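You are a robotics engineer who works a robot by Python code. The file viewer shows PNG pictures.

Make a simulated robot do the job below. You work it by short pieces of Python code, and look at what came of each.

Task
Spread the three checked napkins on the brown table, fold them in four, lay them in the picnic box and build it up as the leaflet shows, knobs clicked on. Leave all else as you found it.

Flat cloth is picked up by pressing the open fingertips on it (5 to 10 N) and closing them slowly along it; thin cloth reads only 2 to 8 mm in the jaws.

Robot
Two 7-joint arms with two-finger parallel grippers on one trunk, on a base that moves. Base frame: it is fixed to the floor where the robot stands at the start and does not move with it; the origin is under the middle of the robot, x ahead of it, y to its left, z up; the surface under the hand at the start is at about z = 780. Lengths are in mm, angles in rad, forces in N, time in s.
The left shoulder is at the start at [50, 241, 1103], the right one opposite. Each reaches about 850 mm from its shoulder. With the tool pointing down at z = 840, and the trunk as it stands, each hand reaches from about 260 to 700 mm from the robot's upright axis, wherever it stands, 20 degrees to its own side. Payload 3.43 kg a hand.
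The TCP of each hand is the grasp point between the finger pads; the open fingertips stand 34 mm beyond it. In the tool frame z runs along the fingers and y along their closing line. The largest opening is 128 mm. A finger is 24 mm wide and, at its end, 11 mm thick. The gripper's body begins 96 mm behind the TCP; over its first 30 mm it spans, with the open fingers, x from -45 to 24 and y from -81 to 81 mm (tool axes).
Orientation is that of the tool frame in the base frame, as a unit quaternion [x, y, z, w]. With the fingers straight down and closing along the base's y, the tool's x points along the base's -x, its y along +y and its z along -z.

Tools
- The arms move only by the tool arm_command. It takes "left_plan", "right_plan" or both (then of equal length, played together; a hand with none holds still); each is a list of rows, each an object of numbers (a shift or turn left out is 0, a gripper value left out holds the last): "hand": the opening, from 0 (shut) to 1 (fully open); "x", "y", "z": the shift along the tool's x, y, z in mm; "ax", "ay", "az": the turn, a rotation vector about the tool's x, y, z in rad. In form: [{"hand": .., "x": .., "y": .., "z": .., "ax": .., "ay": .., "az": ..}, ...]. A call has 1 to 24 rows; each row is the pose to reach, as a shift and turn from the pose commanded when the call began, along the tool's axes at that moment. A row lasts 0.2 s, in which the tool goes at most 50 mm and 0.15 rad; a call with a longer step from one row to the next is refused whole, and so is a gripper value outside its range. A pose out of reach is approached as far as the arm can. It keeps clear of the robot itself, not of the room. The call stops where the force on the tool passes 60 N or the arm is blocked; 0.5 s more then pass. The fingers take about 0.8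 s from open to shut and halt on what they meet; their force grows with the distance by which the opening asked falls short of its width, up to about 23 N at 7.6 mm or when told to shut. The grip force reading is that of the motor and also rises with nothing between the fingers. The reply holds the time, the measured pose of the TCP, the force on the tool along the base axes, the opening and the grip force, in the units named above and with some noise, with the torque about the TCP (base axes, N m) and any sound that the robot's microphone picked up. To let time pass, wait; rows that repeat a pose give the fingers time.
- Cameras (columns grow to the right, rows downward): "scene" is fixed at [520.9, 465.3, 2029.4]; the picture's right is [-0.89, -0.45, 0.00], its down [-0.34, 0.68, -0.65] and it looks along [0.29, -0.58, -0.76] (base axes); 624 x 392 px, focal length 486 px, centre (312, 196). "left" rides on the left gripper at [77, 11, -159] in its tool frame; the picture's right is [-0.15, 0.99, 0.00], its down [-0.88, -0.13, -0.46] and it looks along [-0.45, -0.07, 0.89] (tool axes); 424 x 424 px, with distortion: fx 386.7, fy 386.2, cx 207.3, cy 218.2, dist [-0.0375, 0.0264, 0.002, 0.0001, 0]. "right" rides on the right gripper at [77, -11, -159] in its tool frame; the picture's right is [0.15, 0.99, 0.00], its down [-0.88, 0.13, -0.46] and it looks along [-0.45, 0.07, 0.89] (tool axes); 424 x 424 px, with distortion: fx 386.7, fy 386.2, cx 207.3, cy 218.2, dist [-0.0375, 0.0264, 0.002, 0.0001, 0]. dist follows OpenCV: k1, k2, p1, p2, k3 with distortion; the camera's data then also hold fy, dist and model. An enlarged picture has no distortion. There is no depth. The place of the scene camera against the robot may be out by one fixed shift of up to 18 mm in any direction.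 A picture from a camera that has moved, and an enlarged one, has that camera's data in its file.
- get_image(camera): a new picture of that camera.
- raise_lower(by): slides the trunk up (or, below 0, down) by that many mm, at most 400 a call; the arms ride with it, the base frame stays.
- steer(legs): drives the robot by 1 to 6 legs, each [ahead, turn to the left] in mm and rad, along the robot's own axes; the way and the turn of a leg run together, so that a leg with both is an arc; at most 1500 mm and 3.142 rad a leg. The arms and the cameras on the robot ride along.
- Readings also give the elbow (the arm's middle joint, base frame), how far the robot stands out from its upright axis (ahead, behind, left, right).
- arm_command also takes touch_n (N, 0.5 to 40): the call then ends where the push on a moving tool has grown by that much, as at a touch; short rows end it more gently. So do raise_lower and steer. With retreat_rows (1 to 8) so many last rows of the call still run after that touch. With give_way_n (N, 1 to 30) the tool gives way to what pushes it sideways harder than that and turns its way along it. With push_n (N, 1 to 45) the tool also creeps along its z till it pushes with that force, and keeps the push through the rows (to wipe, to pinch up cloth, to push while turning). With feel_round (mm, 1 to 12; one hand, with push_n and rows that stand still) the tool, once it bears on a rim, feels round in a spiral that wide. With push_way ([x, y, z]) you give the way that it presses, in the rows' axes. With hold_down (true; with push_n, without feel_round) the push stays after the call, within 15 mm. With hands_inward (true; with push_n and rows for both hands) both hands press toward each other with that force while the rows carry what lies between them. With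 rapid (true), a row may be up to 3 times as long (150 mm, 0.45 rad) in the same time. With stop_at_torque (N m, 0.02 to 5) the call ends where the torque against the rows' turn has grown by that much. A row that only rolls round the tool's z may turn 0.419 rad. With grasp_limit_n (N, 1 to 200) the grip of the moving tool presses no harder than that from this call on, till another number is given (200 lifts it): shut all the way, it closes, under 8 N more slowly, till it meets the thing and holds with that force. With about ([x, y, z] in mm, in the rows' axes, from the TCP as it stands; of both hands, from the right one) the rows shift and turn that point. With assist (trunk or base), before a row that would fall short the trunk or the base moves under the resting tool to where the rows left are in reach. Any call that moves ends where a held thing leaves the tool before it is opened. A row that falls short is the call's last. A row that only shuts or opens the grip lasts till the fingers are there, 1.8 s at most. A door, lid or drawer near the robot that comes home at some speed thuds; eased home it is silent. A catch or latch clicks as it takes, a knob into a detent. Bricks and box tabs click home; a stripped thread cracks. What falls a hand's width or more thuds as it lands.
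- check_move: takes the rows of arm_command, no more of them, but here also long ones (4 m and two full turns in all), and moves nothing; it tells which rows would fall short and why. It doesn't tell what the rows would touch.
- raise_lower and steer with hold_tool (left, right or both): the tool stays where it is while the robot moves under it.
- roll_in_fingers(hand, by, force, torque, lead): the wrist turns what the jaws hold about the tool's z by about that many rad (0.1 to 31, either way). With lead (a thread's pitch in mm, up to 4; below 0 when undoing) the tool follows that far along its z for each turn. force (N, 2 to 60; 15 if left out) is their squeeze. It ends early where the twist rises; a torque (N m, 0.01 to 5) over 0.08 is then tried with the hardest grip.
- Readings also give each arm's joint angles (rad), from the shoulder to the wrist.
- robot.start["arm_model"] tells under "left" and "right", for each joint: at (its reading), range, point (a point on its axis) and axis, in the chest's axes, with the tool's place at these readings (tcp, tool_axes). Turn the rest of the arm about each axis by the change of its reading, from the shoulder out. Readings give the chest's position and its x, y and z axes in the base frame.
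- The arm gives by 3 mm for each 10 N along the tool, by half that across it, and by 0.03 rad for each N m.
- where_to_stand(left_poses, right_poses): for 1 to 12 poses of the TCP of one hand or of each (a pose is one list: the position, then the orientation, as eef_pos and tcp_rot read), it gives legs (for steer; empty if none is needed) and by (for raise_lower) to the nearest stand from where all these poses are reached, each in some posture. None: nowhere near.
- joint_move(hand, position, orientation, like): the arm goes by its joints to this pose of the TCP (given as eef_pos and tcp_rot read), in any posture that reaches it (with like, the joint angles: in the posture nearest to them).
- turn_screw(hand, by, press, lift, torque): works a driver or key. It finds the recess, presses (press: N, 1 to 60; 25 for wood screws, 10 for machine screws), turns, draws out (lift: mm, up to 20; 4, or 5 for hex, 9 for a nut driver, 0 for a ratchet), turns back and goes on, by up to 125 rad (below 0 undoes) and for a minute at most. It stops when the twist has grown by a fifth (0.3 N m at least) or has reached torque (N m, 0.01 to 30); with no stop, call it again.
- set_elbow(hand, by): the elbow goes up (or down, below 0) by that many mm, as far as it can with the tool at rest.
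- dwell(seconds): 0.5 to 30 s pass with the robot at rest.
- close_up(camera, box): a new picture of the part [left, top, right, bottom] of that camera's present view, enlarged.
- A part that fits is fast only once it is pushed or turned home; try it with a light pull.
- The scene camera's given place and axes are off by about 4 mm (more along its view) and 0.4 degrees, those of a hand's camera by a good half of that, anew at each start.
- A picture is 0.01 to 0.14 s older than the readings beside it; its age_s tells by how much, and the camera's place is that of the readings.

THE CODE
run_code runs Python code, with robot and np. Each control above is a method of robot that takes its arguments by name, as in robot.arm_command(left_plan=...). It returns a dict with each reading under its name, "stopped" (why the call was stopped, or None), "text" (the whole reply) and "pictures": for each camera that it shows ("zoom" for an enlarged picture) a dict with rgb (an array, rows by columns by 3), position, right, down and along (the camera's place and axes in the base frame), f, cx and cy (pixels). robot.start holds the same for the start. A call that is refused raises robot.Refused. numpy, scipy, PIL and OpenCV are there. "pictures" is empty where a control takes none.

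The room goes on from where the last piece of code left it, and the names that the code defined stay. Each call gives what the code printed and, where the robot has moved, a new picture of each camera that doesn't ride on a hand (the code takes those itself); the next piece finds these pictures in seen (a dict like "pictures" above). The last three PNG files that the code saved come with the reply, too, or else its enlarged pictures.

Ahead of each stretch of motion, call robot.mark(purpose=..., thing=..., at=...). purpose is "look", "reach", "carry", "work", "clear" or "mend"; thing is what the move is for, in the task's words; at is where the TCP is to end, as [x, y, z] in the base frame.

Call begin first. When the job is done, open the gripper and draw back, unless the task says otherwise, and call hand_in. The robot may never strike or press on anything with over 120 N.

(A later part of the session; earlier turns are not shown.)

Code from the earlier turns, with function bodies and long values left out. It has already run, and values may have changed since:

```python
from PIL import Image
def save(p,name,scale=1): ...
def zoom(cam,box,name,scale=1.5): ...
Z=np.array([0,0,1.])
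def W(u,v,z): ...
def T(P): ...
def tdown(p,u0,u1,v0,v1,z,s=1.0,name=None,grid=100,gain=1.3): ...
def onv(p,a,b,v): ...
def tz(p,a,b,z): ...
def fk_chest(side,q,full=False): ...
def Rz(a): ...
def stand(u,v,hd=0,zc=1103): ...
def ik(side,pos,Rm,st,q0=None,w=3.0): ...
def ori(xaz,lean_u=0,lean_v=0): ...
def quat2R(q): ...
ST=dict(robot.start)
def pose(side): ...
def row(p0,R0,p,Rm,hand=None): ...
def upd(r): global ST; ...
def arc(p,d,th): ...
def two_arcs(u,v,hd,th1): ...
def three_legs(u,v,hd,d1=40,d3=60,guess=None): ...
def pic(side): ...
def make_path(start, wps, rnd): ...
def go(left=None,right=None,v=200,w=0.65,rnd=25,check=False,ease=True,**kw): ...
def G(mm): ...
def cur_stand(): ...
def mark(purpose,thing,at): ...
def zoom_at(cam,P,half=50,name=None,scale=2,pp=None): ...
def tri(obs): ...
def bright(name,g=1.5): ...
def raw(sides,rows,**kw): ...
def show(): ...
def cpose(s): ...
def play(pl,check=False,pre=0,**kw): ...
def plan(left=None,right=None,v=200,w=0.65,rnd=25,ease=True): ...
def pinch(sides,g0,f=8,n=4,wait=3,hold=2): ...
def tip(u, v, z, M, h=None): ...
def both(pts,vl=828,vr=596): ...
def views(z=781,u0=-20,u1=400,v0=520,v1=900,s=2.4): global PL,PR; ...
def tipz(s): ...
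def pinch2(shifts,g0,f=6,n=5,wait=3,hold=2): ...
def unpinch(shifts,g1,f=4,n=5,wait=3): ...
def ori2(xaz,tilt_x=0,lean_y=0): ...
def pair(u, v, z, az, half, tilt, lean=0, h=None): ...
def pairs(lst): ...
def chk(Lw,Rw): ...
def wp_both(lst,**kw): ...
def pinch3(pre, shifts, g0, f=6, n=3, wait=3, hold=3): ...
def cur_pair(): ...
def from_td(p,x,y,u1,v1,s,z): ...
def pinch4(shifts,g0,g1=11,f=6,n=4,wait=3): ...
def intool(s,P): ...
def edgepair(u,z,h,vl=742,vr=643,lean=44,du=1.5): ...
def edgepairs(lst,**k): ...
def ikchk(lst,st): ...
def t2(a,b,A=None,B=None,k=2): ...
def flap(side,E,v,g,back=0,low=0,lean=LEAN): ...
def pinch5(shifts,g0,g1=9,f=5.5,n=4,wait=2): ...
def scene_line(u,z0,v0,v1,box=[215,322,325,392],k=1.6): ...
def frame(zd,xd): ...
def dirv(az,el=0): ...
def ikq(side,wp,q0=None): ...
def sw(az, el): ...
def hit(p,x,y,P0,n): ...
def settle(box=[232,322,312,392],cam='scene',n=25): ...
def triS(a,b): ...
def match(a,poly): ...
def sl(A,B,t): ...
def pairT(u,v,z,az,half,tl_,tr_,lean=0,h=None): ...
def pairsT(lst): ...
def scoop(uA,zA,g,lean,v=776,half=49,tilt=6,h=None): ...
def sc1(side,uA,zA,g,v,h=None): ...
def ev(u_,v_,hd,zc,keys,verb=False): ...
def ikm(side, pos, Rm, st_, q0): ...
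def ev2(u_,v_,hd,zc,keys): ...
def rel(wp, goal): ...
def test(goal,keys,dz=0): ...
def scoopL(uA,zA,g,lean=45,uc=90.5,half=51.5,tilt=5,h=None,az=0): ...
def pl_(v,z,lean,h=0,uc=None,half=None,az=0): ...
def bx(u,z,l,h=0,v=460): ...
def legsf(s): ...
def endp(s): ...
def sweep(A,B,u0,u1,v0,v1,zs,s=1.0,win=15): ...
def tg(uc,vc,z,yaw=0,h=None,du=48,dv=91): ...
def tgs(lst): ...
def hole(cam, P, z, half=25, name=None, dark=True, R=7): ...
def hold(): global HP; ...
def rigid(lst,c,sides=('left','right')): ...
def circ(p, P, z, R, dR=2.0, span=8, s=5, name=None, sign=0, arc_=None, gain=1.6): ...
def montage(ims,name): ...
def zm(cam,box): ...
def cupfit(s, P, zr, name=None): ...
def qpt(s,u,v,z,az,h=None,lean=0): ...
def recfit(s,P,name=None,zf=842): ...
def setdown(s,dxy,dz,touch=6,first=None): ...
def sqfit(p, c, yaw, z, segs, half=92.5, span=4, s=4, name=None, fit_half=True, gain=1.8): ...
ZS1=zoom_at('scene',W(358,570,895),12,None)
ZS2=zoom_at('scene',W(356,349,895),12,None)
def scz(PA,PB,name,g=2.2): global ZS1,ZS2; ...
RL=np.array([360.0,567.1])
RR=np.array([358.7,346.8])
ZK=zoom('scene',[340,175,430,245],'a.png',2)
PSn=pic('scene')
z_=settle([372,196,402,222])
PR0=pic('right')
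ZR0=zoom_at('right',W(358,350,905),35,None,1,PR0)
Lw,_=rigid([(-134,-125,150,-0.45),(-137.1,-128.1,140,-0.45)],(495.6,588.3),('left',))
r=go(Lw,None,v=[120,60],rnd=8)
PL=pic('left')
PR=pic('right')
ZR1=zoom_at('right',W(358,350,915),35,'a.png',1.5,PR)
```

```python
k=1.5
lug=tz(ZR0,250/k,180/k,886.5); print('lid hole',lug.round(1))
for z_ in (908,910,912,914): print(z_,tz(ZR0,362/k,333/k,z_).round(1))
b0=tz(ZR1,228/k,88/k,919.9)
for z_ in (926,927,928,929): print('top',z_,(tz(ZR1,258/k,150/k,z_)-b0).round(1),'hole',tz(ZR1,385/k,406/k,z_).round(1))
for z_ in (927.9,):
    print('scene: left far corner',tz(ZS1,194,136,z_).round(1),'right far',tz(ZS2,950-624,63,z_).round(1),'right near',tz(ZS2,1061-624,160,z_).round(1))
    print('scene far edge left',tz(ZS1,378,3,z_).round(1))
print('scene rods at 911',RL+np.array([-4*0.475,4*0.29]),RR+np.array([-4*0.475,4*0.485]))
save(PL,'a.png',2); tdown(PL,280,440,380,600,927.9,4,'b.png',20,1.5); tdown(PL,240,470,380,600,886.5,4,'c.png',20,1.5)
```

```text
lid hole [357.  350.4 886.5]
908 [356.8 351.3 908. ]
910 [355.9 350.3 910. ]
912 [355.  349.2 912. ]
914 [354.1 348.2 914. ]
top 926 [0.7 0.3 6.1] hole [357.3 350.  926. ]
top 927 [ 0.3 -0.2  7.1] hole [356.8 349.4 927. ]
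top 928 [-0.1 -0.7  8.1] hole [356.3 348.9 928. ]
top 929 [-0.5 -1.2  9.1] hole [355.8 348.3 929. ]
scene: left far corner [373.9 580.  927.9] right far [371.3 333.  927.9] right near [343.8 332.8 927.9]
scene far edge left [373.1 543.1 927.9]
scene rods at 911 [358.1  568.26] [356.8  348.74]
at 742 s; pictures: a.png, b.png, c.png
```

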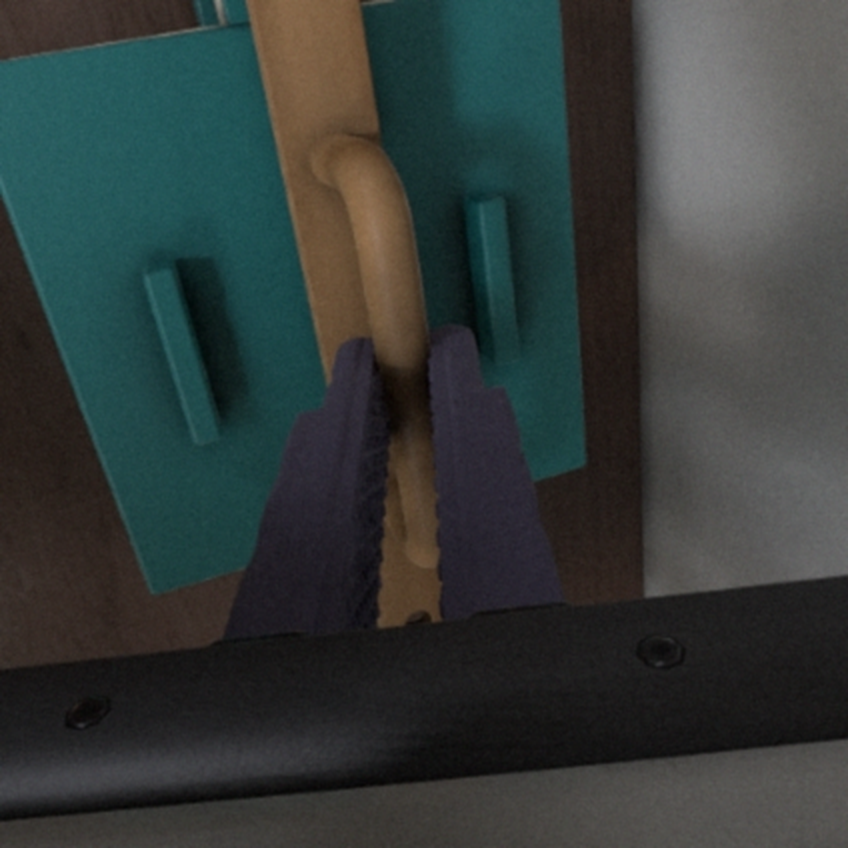

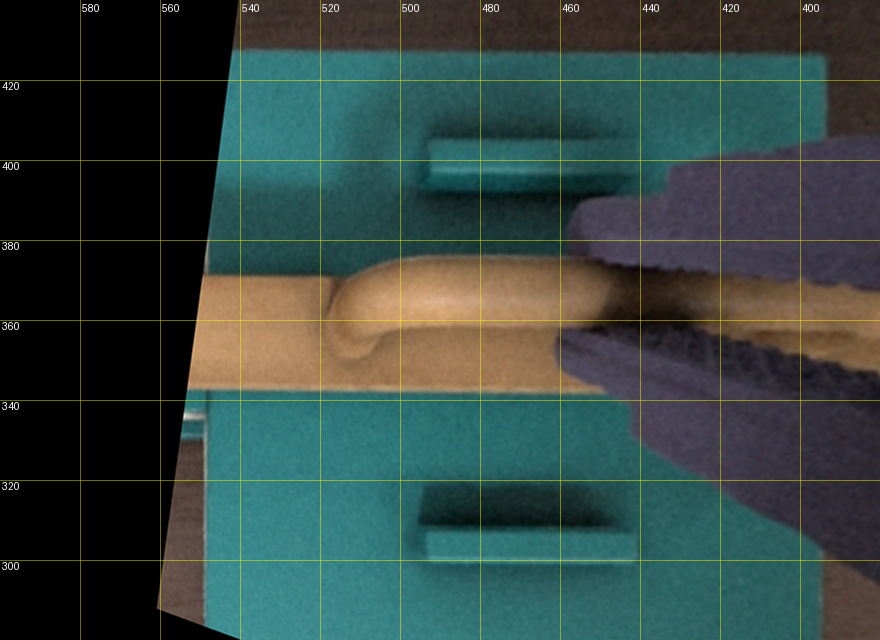

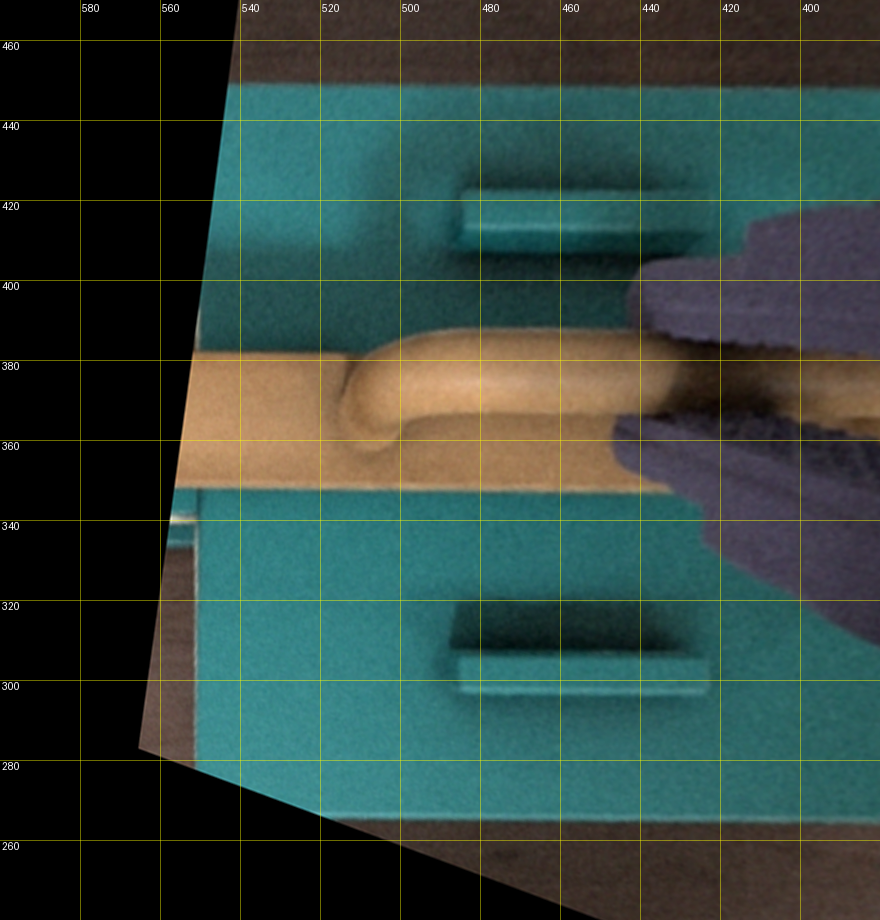

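```python
r=setdown('left',(-0.5,1.3),40); show()
PR=pic('right'); ZR1=zoom_at('right',W(358,350,895),40,'a.png',1.5,PR); bright('a.png',2); scz((359,568,900),(358,348,900),'b.png')
```

```text
stopped: stopped in row 9 (left hand): the force  [] went 32.3 tip z 925.9
left T [351.6 461.1 958.3] x [0.01 1.   0.  ] z [ 0.31 -0.   -0.95] gap 12.7 grip 22.7 F [-0.7 -1.1  1.7] q [ 1.67  0.08 -1.47  1.28  1.35 -1.58 -0.4 ]
right T [383.6 259.7 971.7] x [-0.97  0.   -0.26] z [ 0.26 -0.   -0.97] gap 0.0 grip 18.1 F [-1.1 -1.7 -0.9] q [ 1.7   0.68 -1.47  1.46  1.46 -1.57  0.78]
robot [-200.  479.] hd 0.9 chest z 1108.3 t 744.7 stopped stopped in row 9 (left hand): the force on the tool changed by as much as was asked; the commanded pose now lies on the row's line, as far along as the tool got
at 745 s; pictures: scene, a.png, b.png
```

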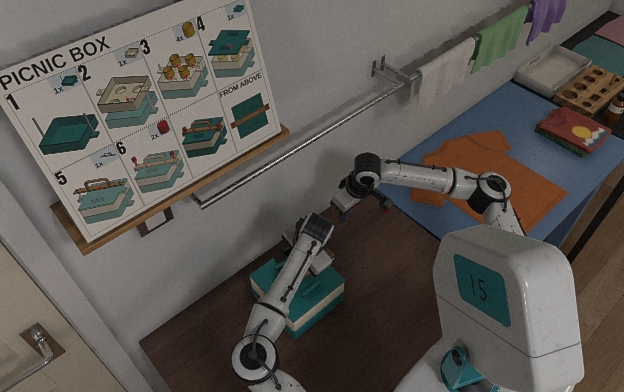

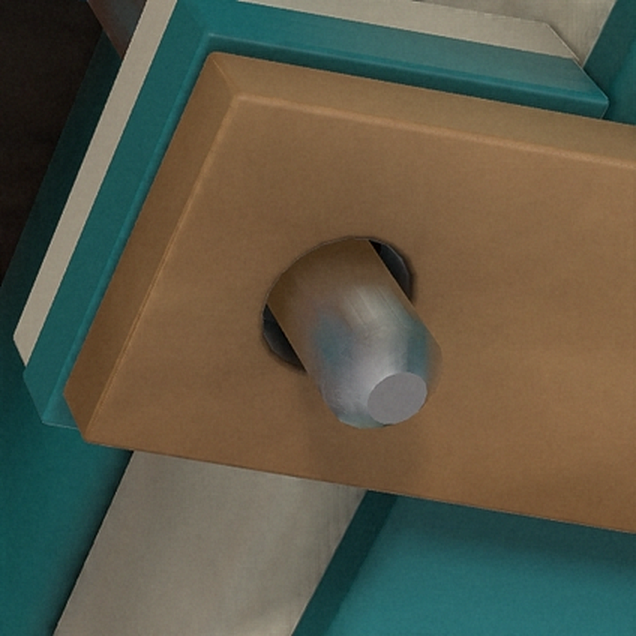

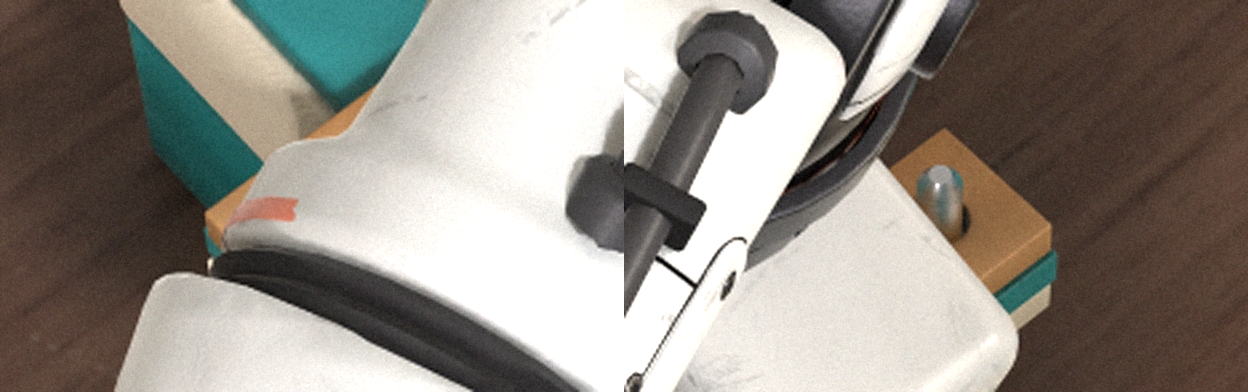

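```python
p0,R0=pose('left'); u_,v_,z_=T(p0+34*R0[:,2])
mark('clear','handle',W(320,740,1010))
r=go([qpt('left',u_,v_,z_+0.5,89.5,G(26),18),qpt('left',u_-8,v_,z_+34,89.5,G(30),18)],None,v=[10,110],rnd=2,pre=1)
Lw=[qpt('left',345,510,985,90,G(40),14),tip(325,660,990,ori2(90,12,4),G(55)),tip(320,730,975,ori2(90,18,0),G(60))]
Rw=[qpt('right',392,215,930,-180,G(20),13),qpt('right',398,70,885,-180,G(44),3),qpt('right',399,42,850,-180,G(48),0)]
print(chk(Lw,Rw+[qpt('right',400,36,782,-180,G(40),0)])); mark('mend','knob',Rw[-1][0]-Z*66)
r=go(Lw,Rw,v=[170,200,130],rnd=12); show()
PL=pic('left'); PR=pic('right'); save(PL,'a.png',2); save(PR,'b.png',2); ZS=zoom_at('scene',W(358,460,880),50,'c.png',2)
```

```text
Traceback (most recent call last):
  File "code252", line 6, in <module>
    print(chk(Lw,Rw+[qpt('right',400,36,782,-180,G(40),0)])); mark('mend','knob',Rw[-1][0]-Z*66)
          ~~~^^^^^^^^^^^^^^^^^^^^^^^^^^^^^^^^^^^^^^^^^^^^^^
  File "code47", line 20, in chk
    return robot.check_move(**args)['text'][:500]
           ~~~~~~~~~~~~~~~~^^^^^^^^
Refused: give rows for one hand, or as many for the one as for the other
at 746 s; pictures: scene
```

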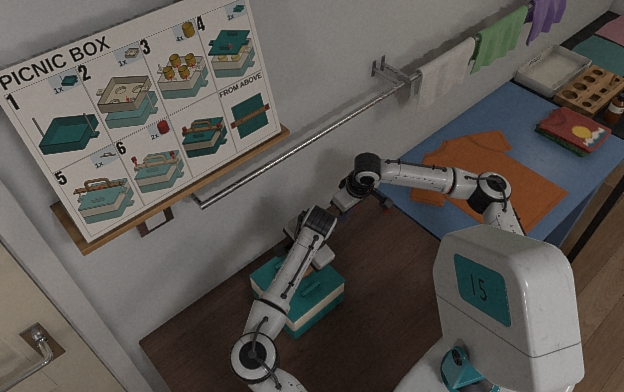

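```python
print(chk(Lw+Lw[-1:],Rw+[qpt('right',400,36,782,-180,G(40),0)])); mark('mend','knob',Rw[-1][0]-Z*66)
r=go(Lw,Rw,v=[170,200,130],rnd=12); show()
PL=pic('left'); PR=pic('right'); save(PL,'a.png',2); save(PR,'b.png',2); ZS=zoom_at('scene',W(358,460,880),50,'c.png',2)
```

```text
every row is in reach
left T [ 320.9  740.  1007.1] x [ 0.    0.95 -0.31] z [-0.   -0.31 -0.95] gap 58.2 grip 0.1 F [ 1.  -1.3  0.2] q [ 1.57  0.8  -1.18  1.35  1.76 -1.79 -0.97]
right T [399.   41.9 884.1] x [-1.  0. -0.] z [ 0.  0. -1.] gap 48.0 grip 0.0 F [0.6 0.7 1.1] q [ 1.56  0.73 -1.51  0.75  1.52 -1.6   0.04]
robot [-200.  479.] hd 0.9 chest z 1112.7 t 748.8 stopped None
at 749 s; pictures: scene, a.png, b.png, c.png
```

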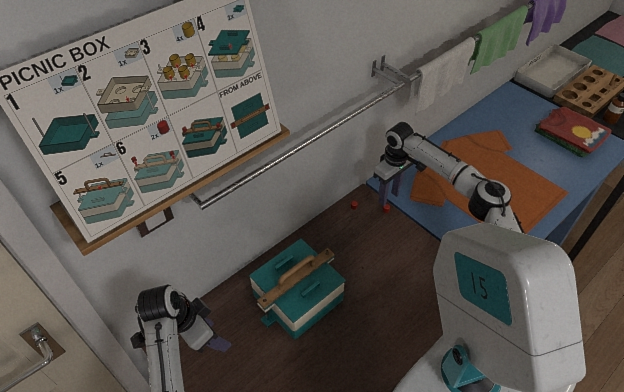

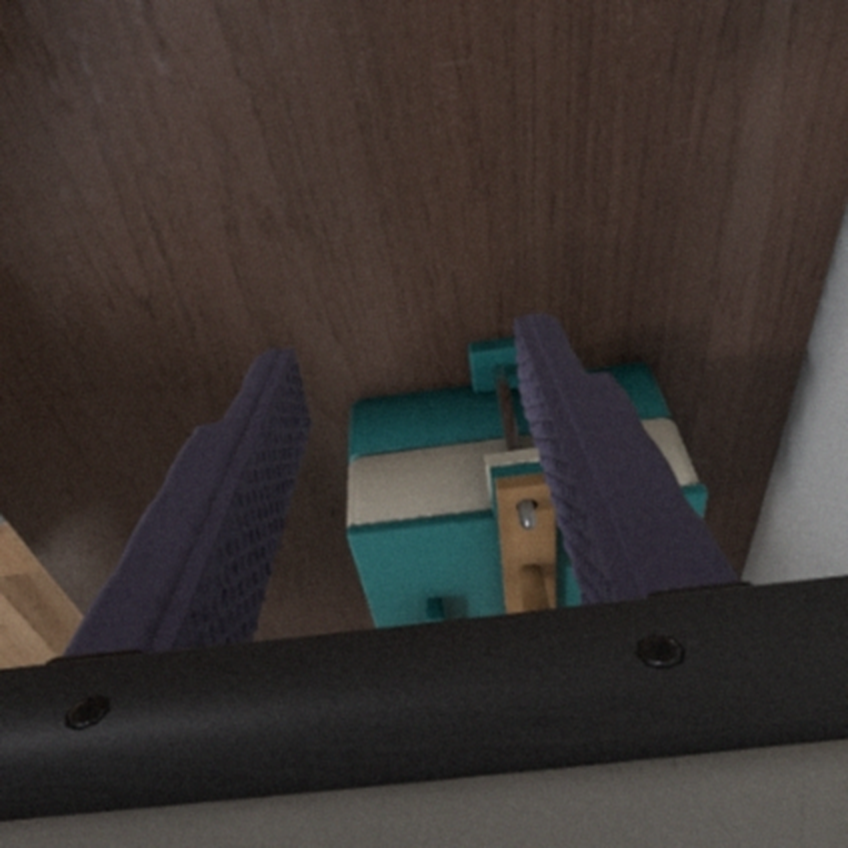

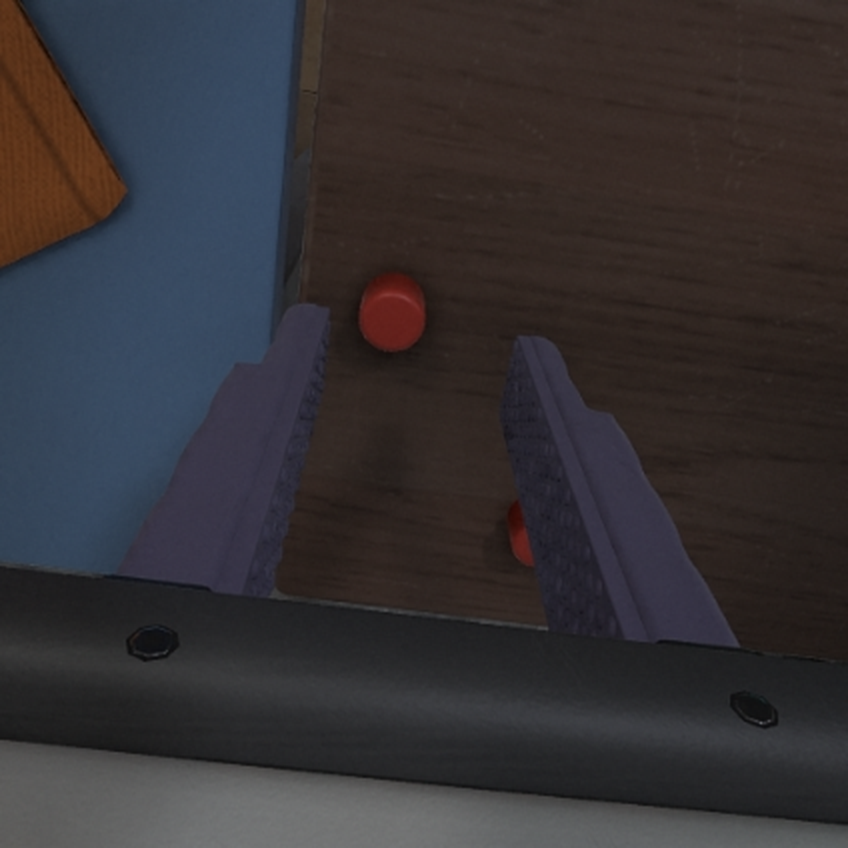

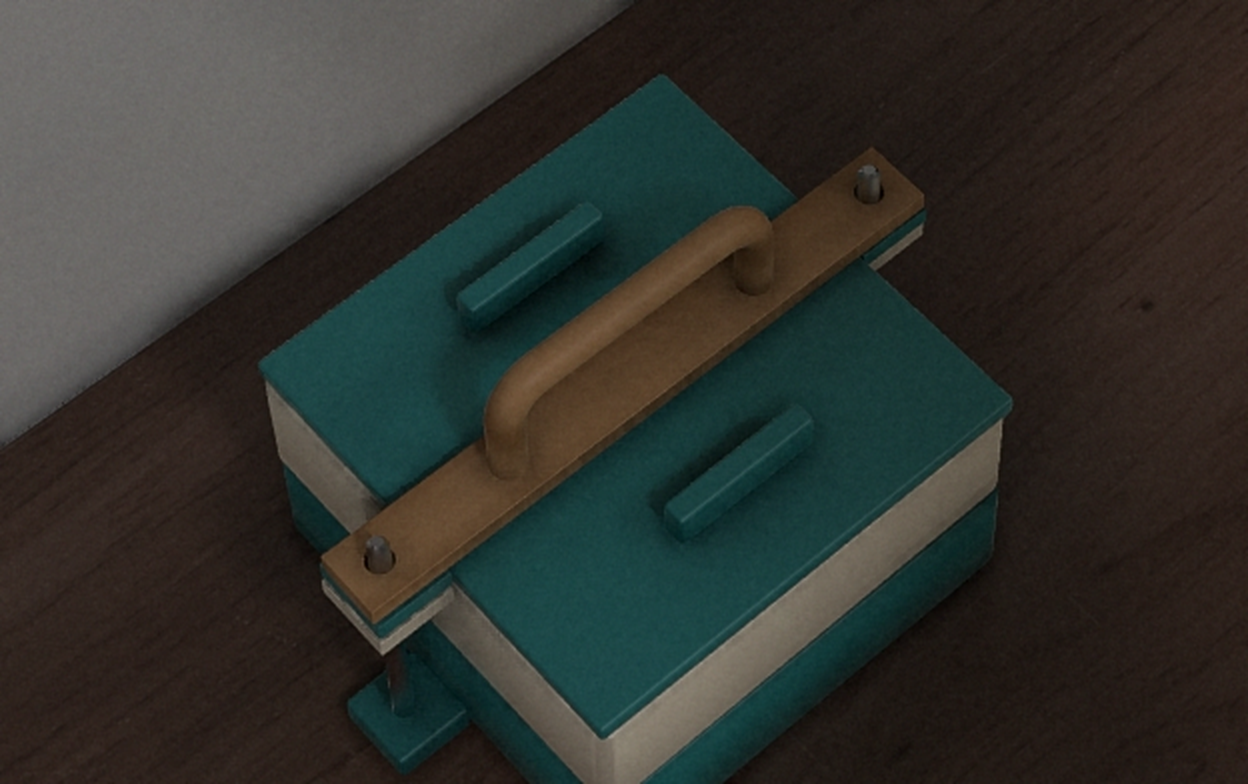

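```python
zp=zoom_at('right',W(402,32,792),32,None,1,PR); save(zp,'c.png',1.5)
P_=tz(PR,392/2,320/2,800); print(P_)
kt=circ(zp,P_[:2],800,10.55,0.6,span=3,s=8,sign=-1,arc_=[(-100,100)]); I1=circ.I; print(kt)
montage([I1,tdown(zp,P_[0]-20,P_[0]+20,P_[1]-20,P_[1]+20,780,8,None,10,2)],'a.png')
zoom_at('left',W(350,553,850),95,'b.png',2,PL); bright('b.png',1.5)
```

```text
[404.09  34.98 800.  ]
(array([404.21,  34.89, 800.  ]), np.float64(10.77))
at 749 s; pictures: c.png, a.png, b.png
```

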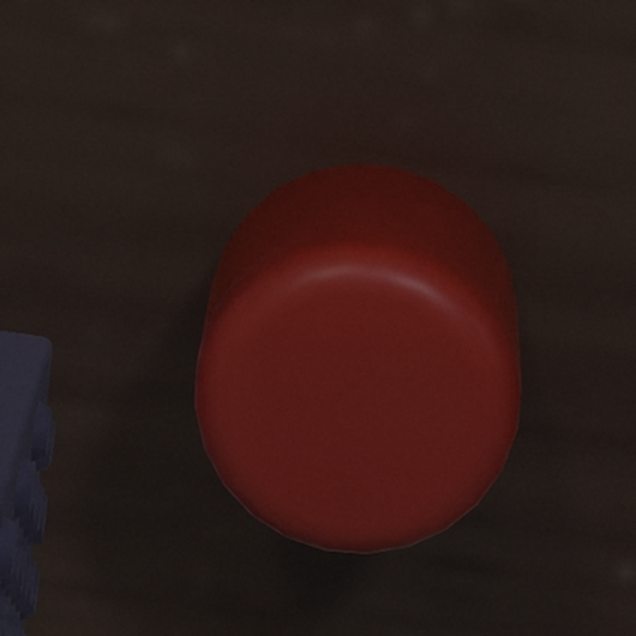

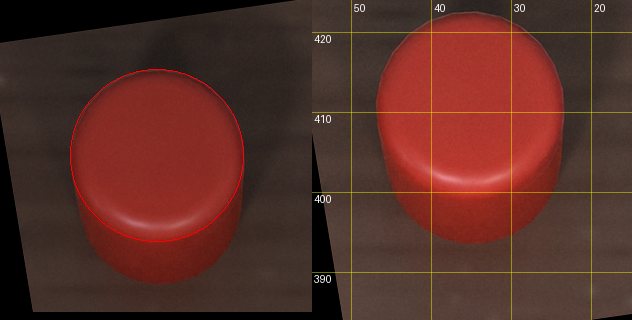

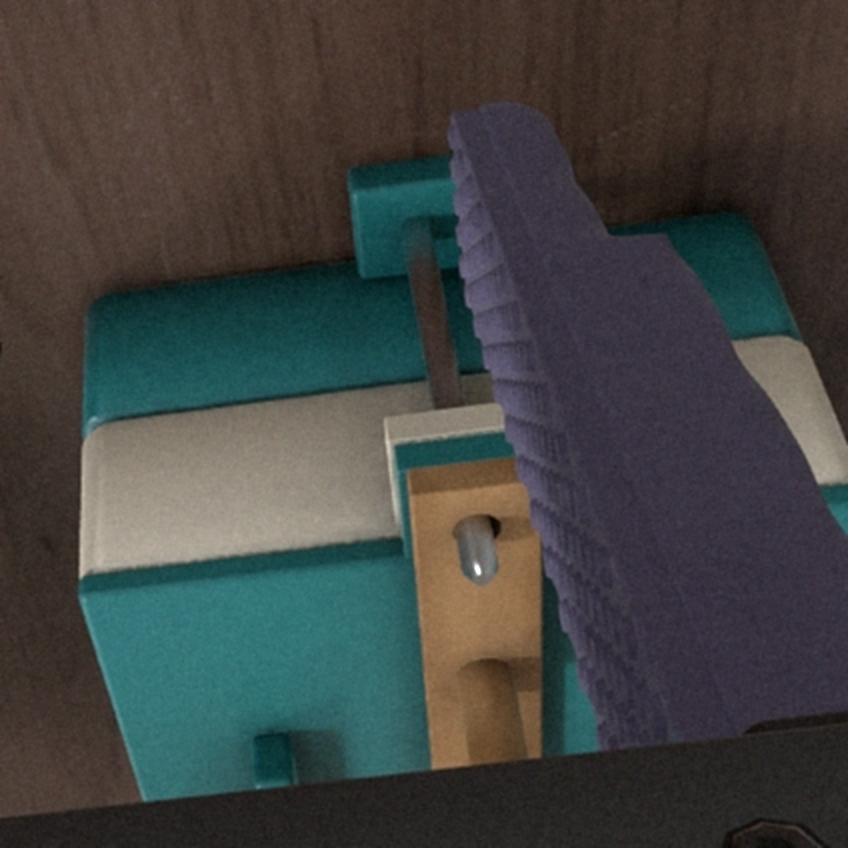

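```python
mark('mend','knob',W(404.6,33.6,816.5))
r=go(None,[qpt('right',404.6,33.6,810,-180,G(40)),qpt('right',404.6,33.6,782.7,-180,G(32))],v=[100,55],rnd=4)
r=raw(['right'],[{'hand':0.0}],grasp_limit_n=11); show()
def knobpic(name=None):
    p0,R0=pose('right'); z_=zm('right',[170,140,250,220]); 
    return Image.fromarray(np.clip(np.asarray(z_['rgb'])*2.0,0,255).astype(np.uint8)),z_
I0,Z0=knobpic(); zK=T(pose('right')[0])[2]; pK=T(pose('right')[0])
mark('carry','knob',W(357,350,965))
r=go(None,[qpt('right',402,42,825,-180)],v=90); show()
I1,Z1=knobpic(); montage([I0,I1],'a.png')
```

```text
left T [ 321.   739.8 1007.3] x [ 0.    0.95 -0.31] z [-0.   -0.31 -0.95] gap 58.2 grip 0.2 F [ 0.9 -1.4  0.3] q [ 1.57  0.8  -1.18  1.35  1.76 -1.79 -0.97]
right T [404.4  33.7 816.9] x [-1. -0.  0.] z [-0.  0. -1.] gap 21.0 grip 11.1 F [-1.  -0.4  0.2] q [ 1.44  0.66 -1.48  0.6   1.51 -1.48 -0.05]
robot [-200.  479.] hd 0.9 chest z 1112.7 t 752.0 stopped None
left T [ 320.9  739.7 1007.3] x [ 0.    0.95 -0.31] z [-0.   -0.31 -0.95] gap 58.2 grip 0.0 F [ 1.  -1.4  0.1] q [ 1.57  0.8  -1.18  1.35  1.76 -1.79 -0.97]
right T [402.1  42.  858.5] x [-1.   -0.    0.01] z [-0.01 -0.01 -1.  ] gap 21.0 grip 11.6 F [ 0.6 -0.4 -0.6] q [ 1.5   0.7  -1.47  0.7   1.49 -1.57  0.01]
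robot [-200.  479.] hd 0.9 chest z 1112.7 t 753.2 stopped None
at 753 s; pictures: scene, a.png
```

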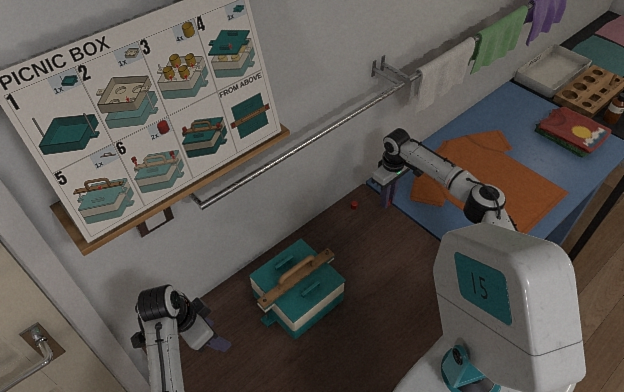

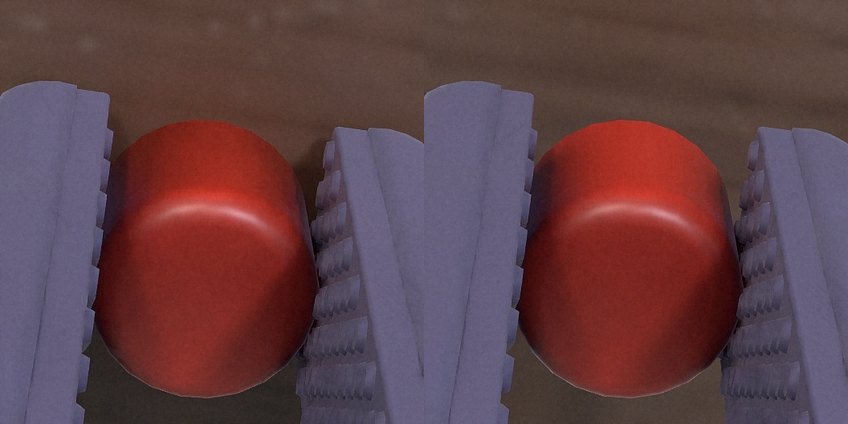

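```python
kt=circ(Z0,(404.3,35),800,10.7,0.4,span=2.5,s=8,sign=-1,arc_=[(-60,60)]); print(kt, tz(Z0,203,120,780))
offK=kt[0]-pK; print('knob axis from TCP (reading)',offK)
Rw=[qpt('right',385,170,905,-180),qpt('right',362,320,955,-180),qpt('right',357,349.6,952,-180)]
print(chk(None,Rw)); r=go(None,Rw,v=[170,180,110],rnd=12); show()
PR=pic('right'); Z2=zm('right',[165,110,255,200]); save(Z2,'a.png',2); bright('a.png',1.8); I2,_=knobpic(); montage([I0,I2],'b.png')
```

```text
(array([404.47,  34.6 , 800.  ]), np.float64(10.3)) [393.76  32.55 780.  ]
knob axis from TCP (reading) [  0.07   0.94 -16.9 ]
every row is in reach
left T [ 321.   739.8 1007.2] x [ 0.    0.95 -0.31] z [-0.   -0.31 -0.95] gap 58.2 grip 0.1 F [ 0.4 -0.3  0.3] q [ 1.57  0.8  -1.18  1.35  1.76 -1.79 -0.97]
right T [358.3 350.1 986.8] x [-1.    0.01 -0.  ] z [ 0.  0. -1.] gap 21.0 grip 11.7 F [-0.7 -0.6 -0.3] q [ 1.71  0.37 -1.44  1.17  1.62 -1.78  0.83]
robot [-200.  479.] hd 0.9 chest z 1113.4 t 755.9 stopped None
at 756 s; pictures: scene, a.png, b.png
```

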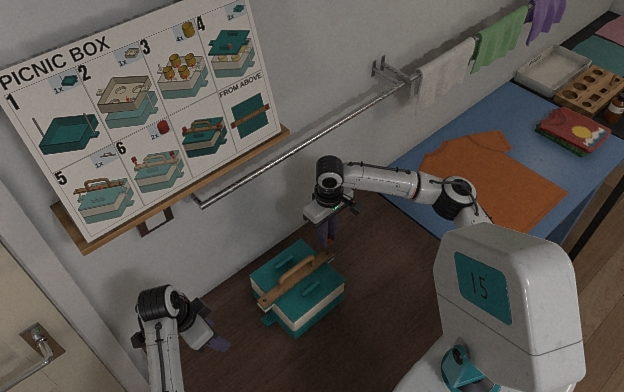

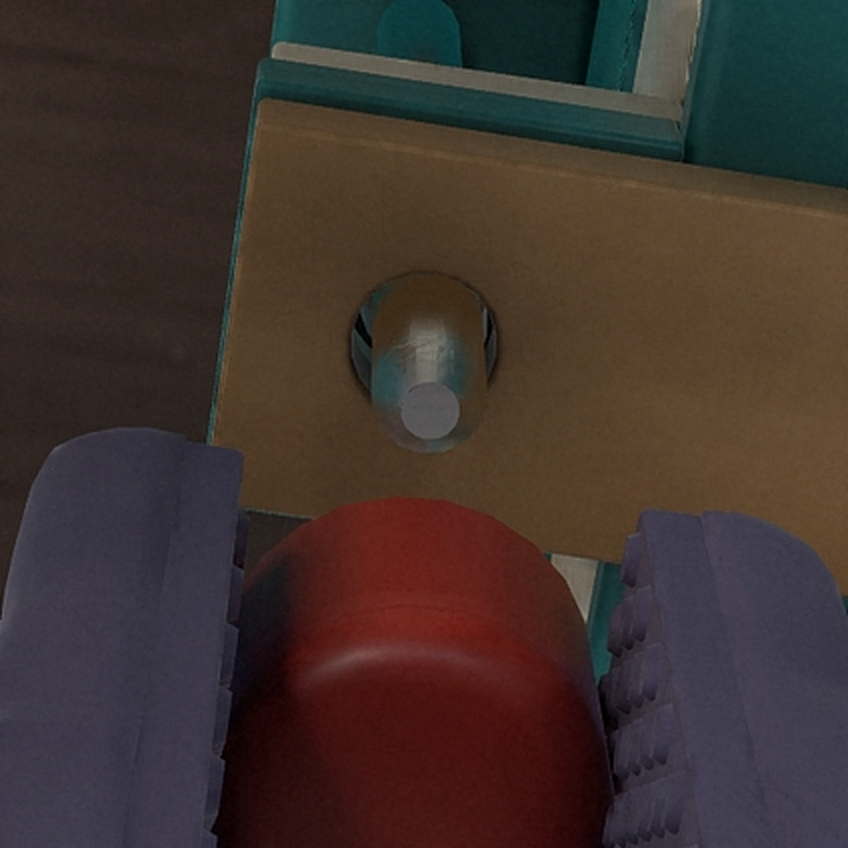

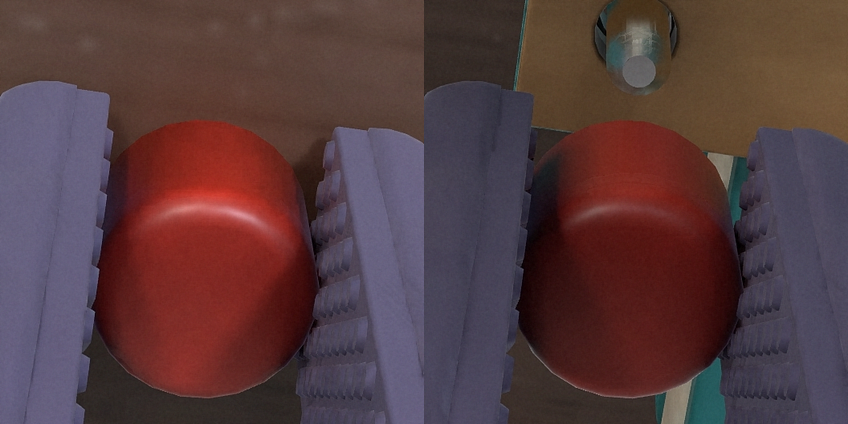

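```python
rod=tz(Z2,215,205,909.5); hl=tz(Z2,212,172,895); print('rod',rod.round(2),'hole',hl.round(2))
e_=rod-(T(pose('right')[0])+offK); print(e_)
if np.hypot(*e_[:2])<4:
    hold(); _,Rw=rigid([(e_[0],e_[1],-12),(e_[0],e_[1],-35)],(0,0),('right',))
    mark('work','knob',Rw[-1][0]-Z*19)
    r=go(None,Rw,v=[80,70],rnd=3); show(); print(T(pose('right')[0])+offK-rod)
    e2=rod-(T(pose('right')[0])+offK)
    r=setdown('right',e2[:2],22,touch=7); show(); print([l for l in r['text'].split('\n') if 'heard' in l]); print('knob bottom z',780+T(pose('right')[0])[2]-zK)
    I2,_=knobpic(); montage([I0,I2],'b.png'); zoom_at('scene',W(358,348,905),14,'a.png',1.5); bright('a.png',2)
```

```text
rod [355.43 351.61 909.5 ] hole [355.24 351.27 895.  ]
[ -2.99   0.59 -60.4 ]
left T [ 321.   739.8 1007.3] x [ 0.    0.95 -0.31] z [-0.   -0.31 -0.95] gap 58.2 grip 0.1 F [ 0.4 -0.2  0.2] q [ 1.57  0.8  -1.18  1.35  1.76 -1.79 -0.97]
right T [355.3 350.4 951.2] x [-1.    0.01 -0.  ] z [ 0.  0. -1.] gap 21.0 grip 10.5 F [-0.3 -0.6  0.8] q [ 1.65  0.4  -1.45  1.23  1.58 -1.73  0.86]
robot [-200.  479.] hd 0.9 chest z 1113.4 t 757.1 stopped None
[-0.03 -0.25 24.8 ]
stopped: stopped in row 5 (right hand): the force [] went 16.3 tip z 900.9
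left T [ 320.9  739.8 1007.3] x [ 0.    0.95 -0.31] z [-0.   -0.31 -0.95] gap 58.2 grip 0.1 F [ 0.6 -0.6  0.2] q [ 1.57  0.8  -1.18  1.35  1.76 -1.79 -0.97]
right T [354.8 350.7 934.9] x [-1.    0.01 -0.  ] z [ 0.  0. -1.] gap 21.0 grip 10.6 F [-1.4 -0.3  1.1] q [ 1.62  0.4  -1.46  1.24  1.57 -1.71  0.86]
robot [-200.  479.] hd 0.9 chest z 1113.3 t 758.9 stopped stopped in row 5 (right hand): the force on the tool changed by as much as was asked; the commanded pose now lies on the row's line, as far along as the tool got
[]
knob bottom z 898.0000000000001
at 759 s; pictures: scene, b.png, a.png
```

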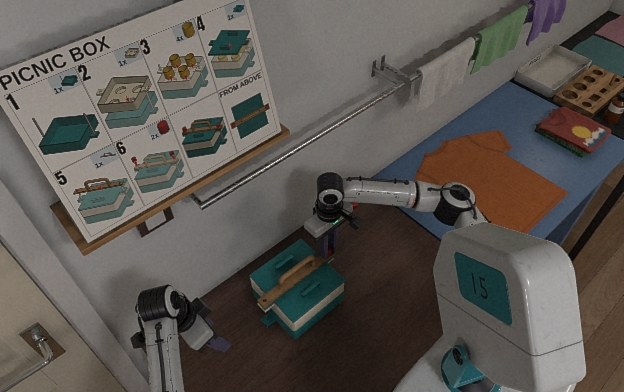

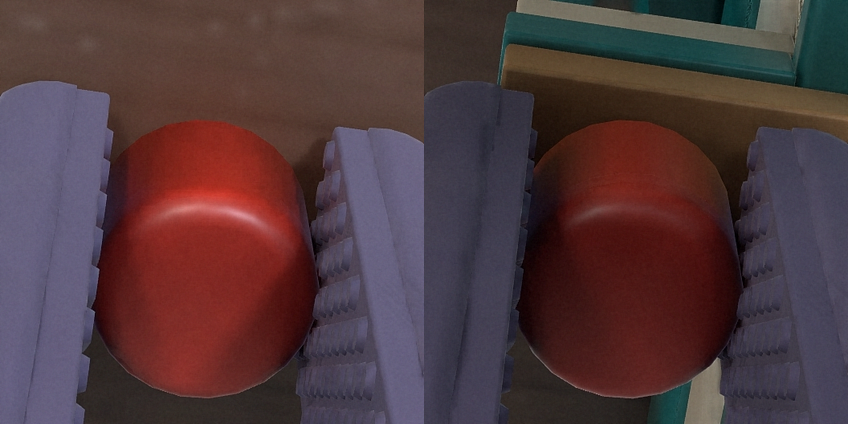

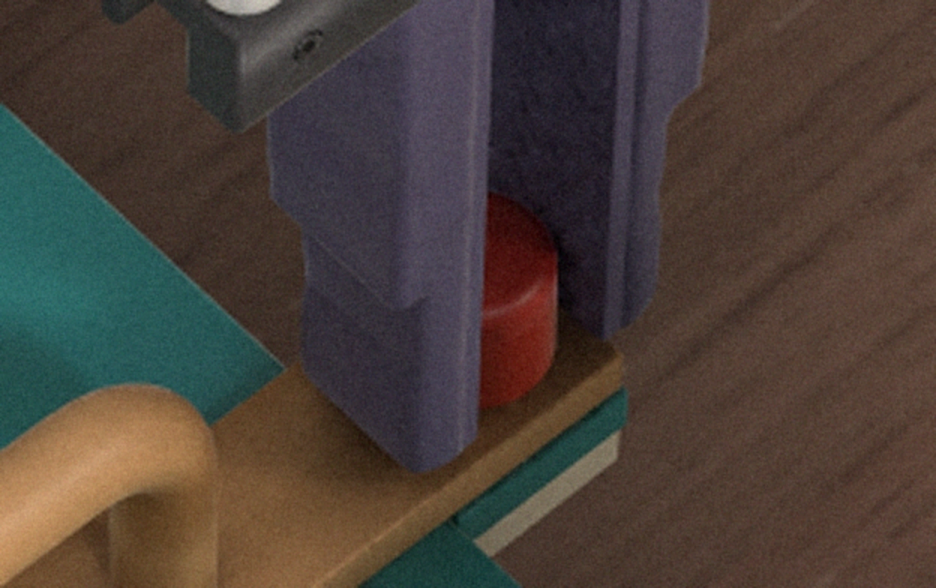

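```python
def heard(r): return [l for l in r['text'].split('\n') if 'heard' in l]
r=raw(['right'],[{'z':0.0}]*7,push_n=18,grasp_limit_n=22); show(); print(heard(r),'knob bottom z',780+T(pose('right')[0])[2]-zK)
I2,_=knobpic(); montage([I0,I2],'b.png'); zoom_at('scene',W(358,348,905),14,'a.png',1.5); bright('a.png',2)
```

```text
left T [ 319.6  739.9 1008. ] x [ 0.    0.95 -0.31] z [ 0.   -0.31 -0.95] gap 58.2 grip 0.1 F [ 0.5 -1.   0. ] q [ 1.57  0.8  -1.18  1.35  1.76 -1.79 -0.97]
right T [354.8 350.3 933.6] x [-1.    0.01 -0.01] z [ 0.01  0.   -1.  ] gap 20.6 grip 22.0 F [-3.1 -3.1 18.4] q [ 1.61  0.41 -1.45  1.24  1.56 -1.7   0.86]
robot [-200.  479.] hd 0.9 chest z 1113.5 t 760.5 stopped None
['heard: snap'] knob bottom z 896.6999999999999
at 761 s; pictures: scene, b.png, a.png
```

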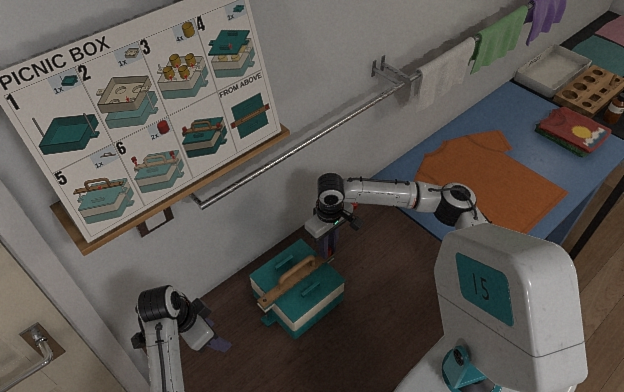

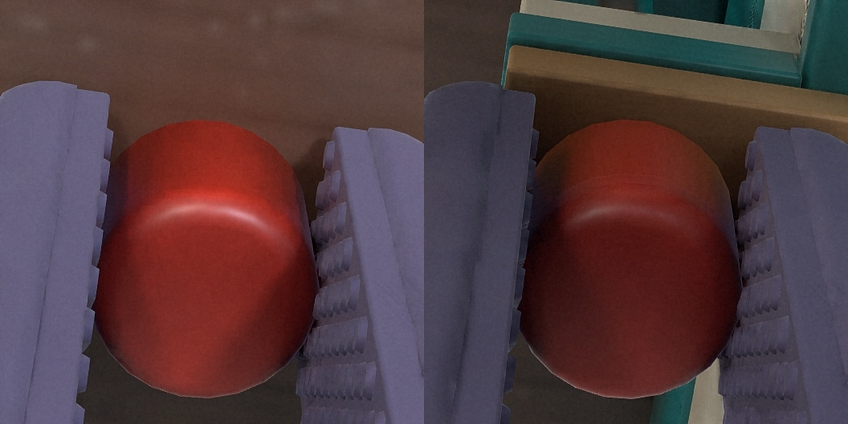

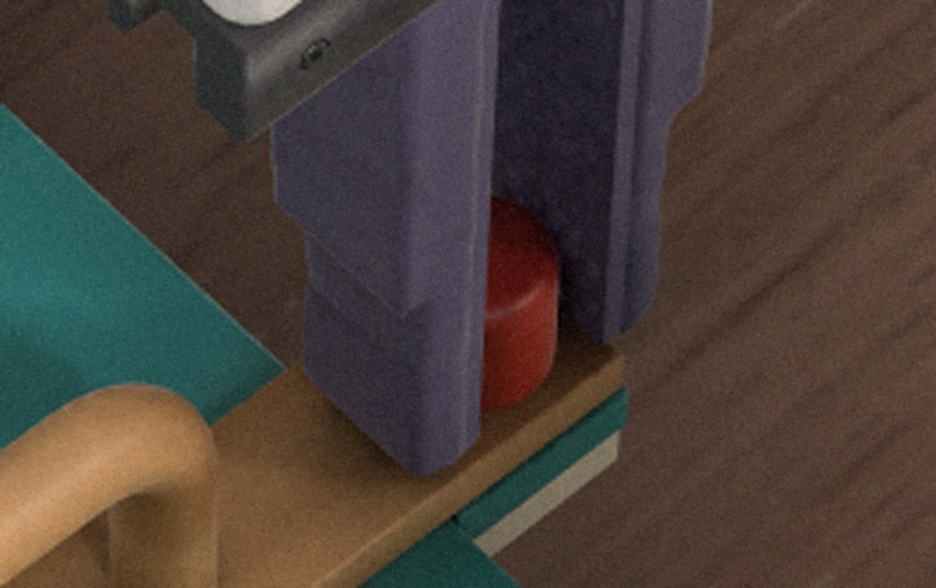

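```python
z0=T(pose('right')[0])[2]
r=raw(['right'],[{'z':-3.5},{'z':-6.0},{'z':-7.2},{'z':-7.2},{'z':-7.2}]); show(); print(heard(r),'rose',round(T(pose('right')[0])[2]-z0,1),ST.get('right_mean force'))
I2,_=knobpic(); montage([I0,I2],'b.png'); zoom_at('scene',W(358,348,905),14,'a.png',1.5); bright('a.png',2)
```

```text
left T [ 320.6  739.8 1007.9] x [ 0.    0.95 -0.31] z [-0.   -0.31 -0.95] gap 58.2 grip 0.1 F [ 0.1 -1.2 -0.3] q [ 1.57  0.8  -1.18  1.35  1.76 -1.79 -0.97]
right T [355.  350.3 933.6] x [-1.    0.01 -0.01] z [ 0.01  0.   -1.  ] gap 20.6 grip 22.5 F [-2.3 -1.2  5.9] q [ 1.61  0.41 -1.45  1.25  1.56 -1.7   0.86]
robot [-200.  479.] hd 0.9 chest z 1113.4 t 761.6 stopped None
[] rose 0.0 [-2.73, -0.4, 5.7]
at 762 s; pictures: scene, b.png, a.png
```

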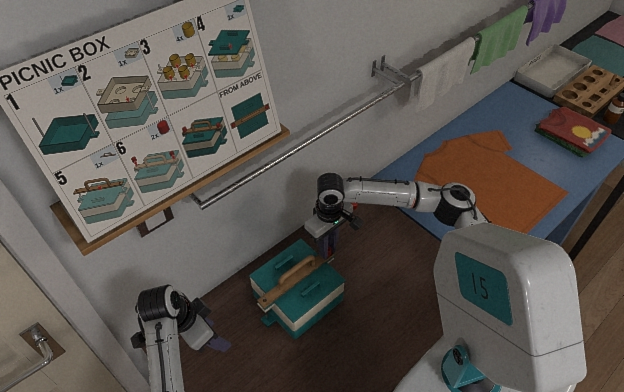

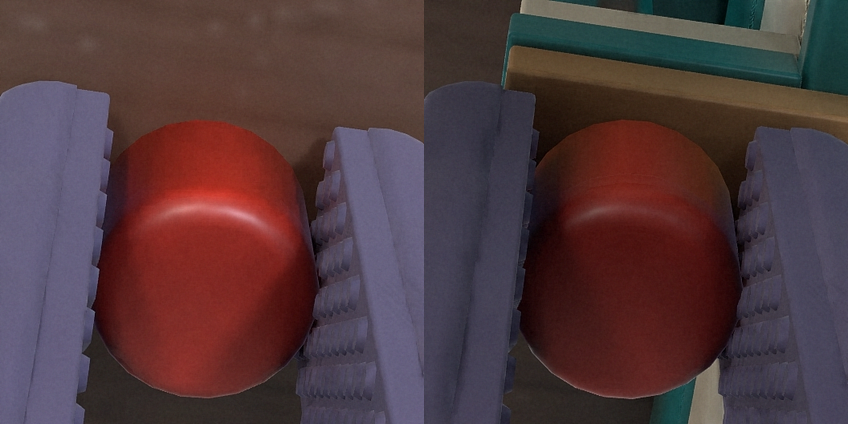

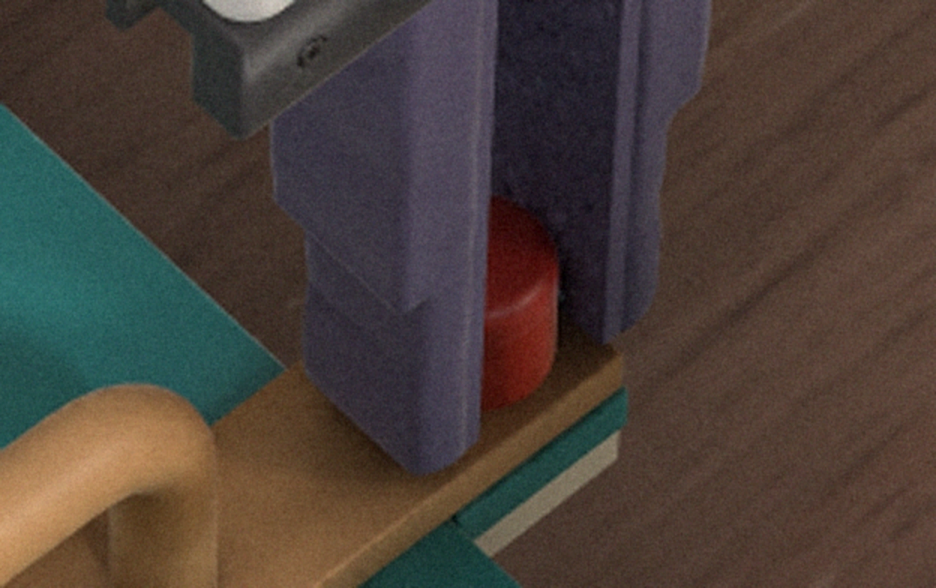

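```python
r=raw(['right'],[{'z':-3.0},{'z':-5.3},{'z':-5.3},{'z':-5.3}]); show(); print(heard(r),'rose',round(T(pose('right')[0])[2]-z0,1),ST.get('right_mean force'))
I2,_=knobpic(); montage([I0,I2],'b.png'); zoom_at('scene',W(358,348,905),14,'a.png',1.5); bright('a.png',2)
```

```text
left T [ 321.2  739.8 1007.4] x [ 0.    0.95 -0.31] z [-0.   -0.31 -0.95] gap 58.2 grip 0.0 F [ 0.8 -1.  -0.2] q [ 1.57  0.8  -1.18  1.35  1.76 -1.79 -0.97]
right T [355.  350.3 933.6] x [-1.    0.01 -0.  ] z [ 0.  0. -1.] gap 20.6 grip 21.8 F [-2.3 -0.  -5.9] q [ 1.61  0.41 -1.45  1.24  1.56 -1.71  0.86]
robot [-200.  479.] hd 0.9 chest z 1113.3 t 762.5 stopped None
[] rose 0.0 [-2.17, 0.63, -4.97]
at 763 s; pictures: scene, b.png, a.png
```

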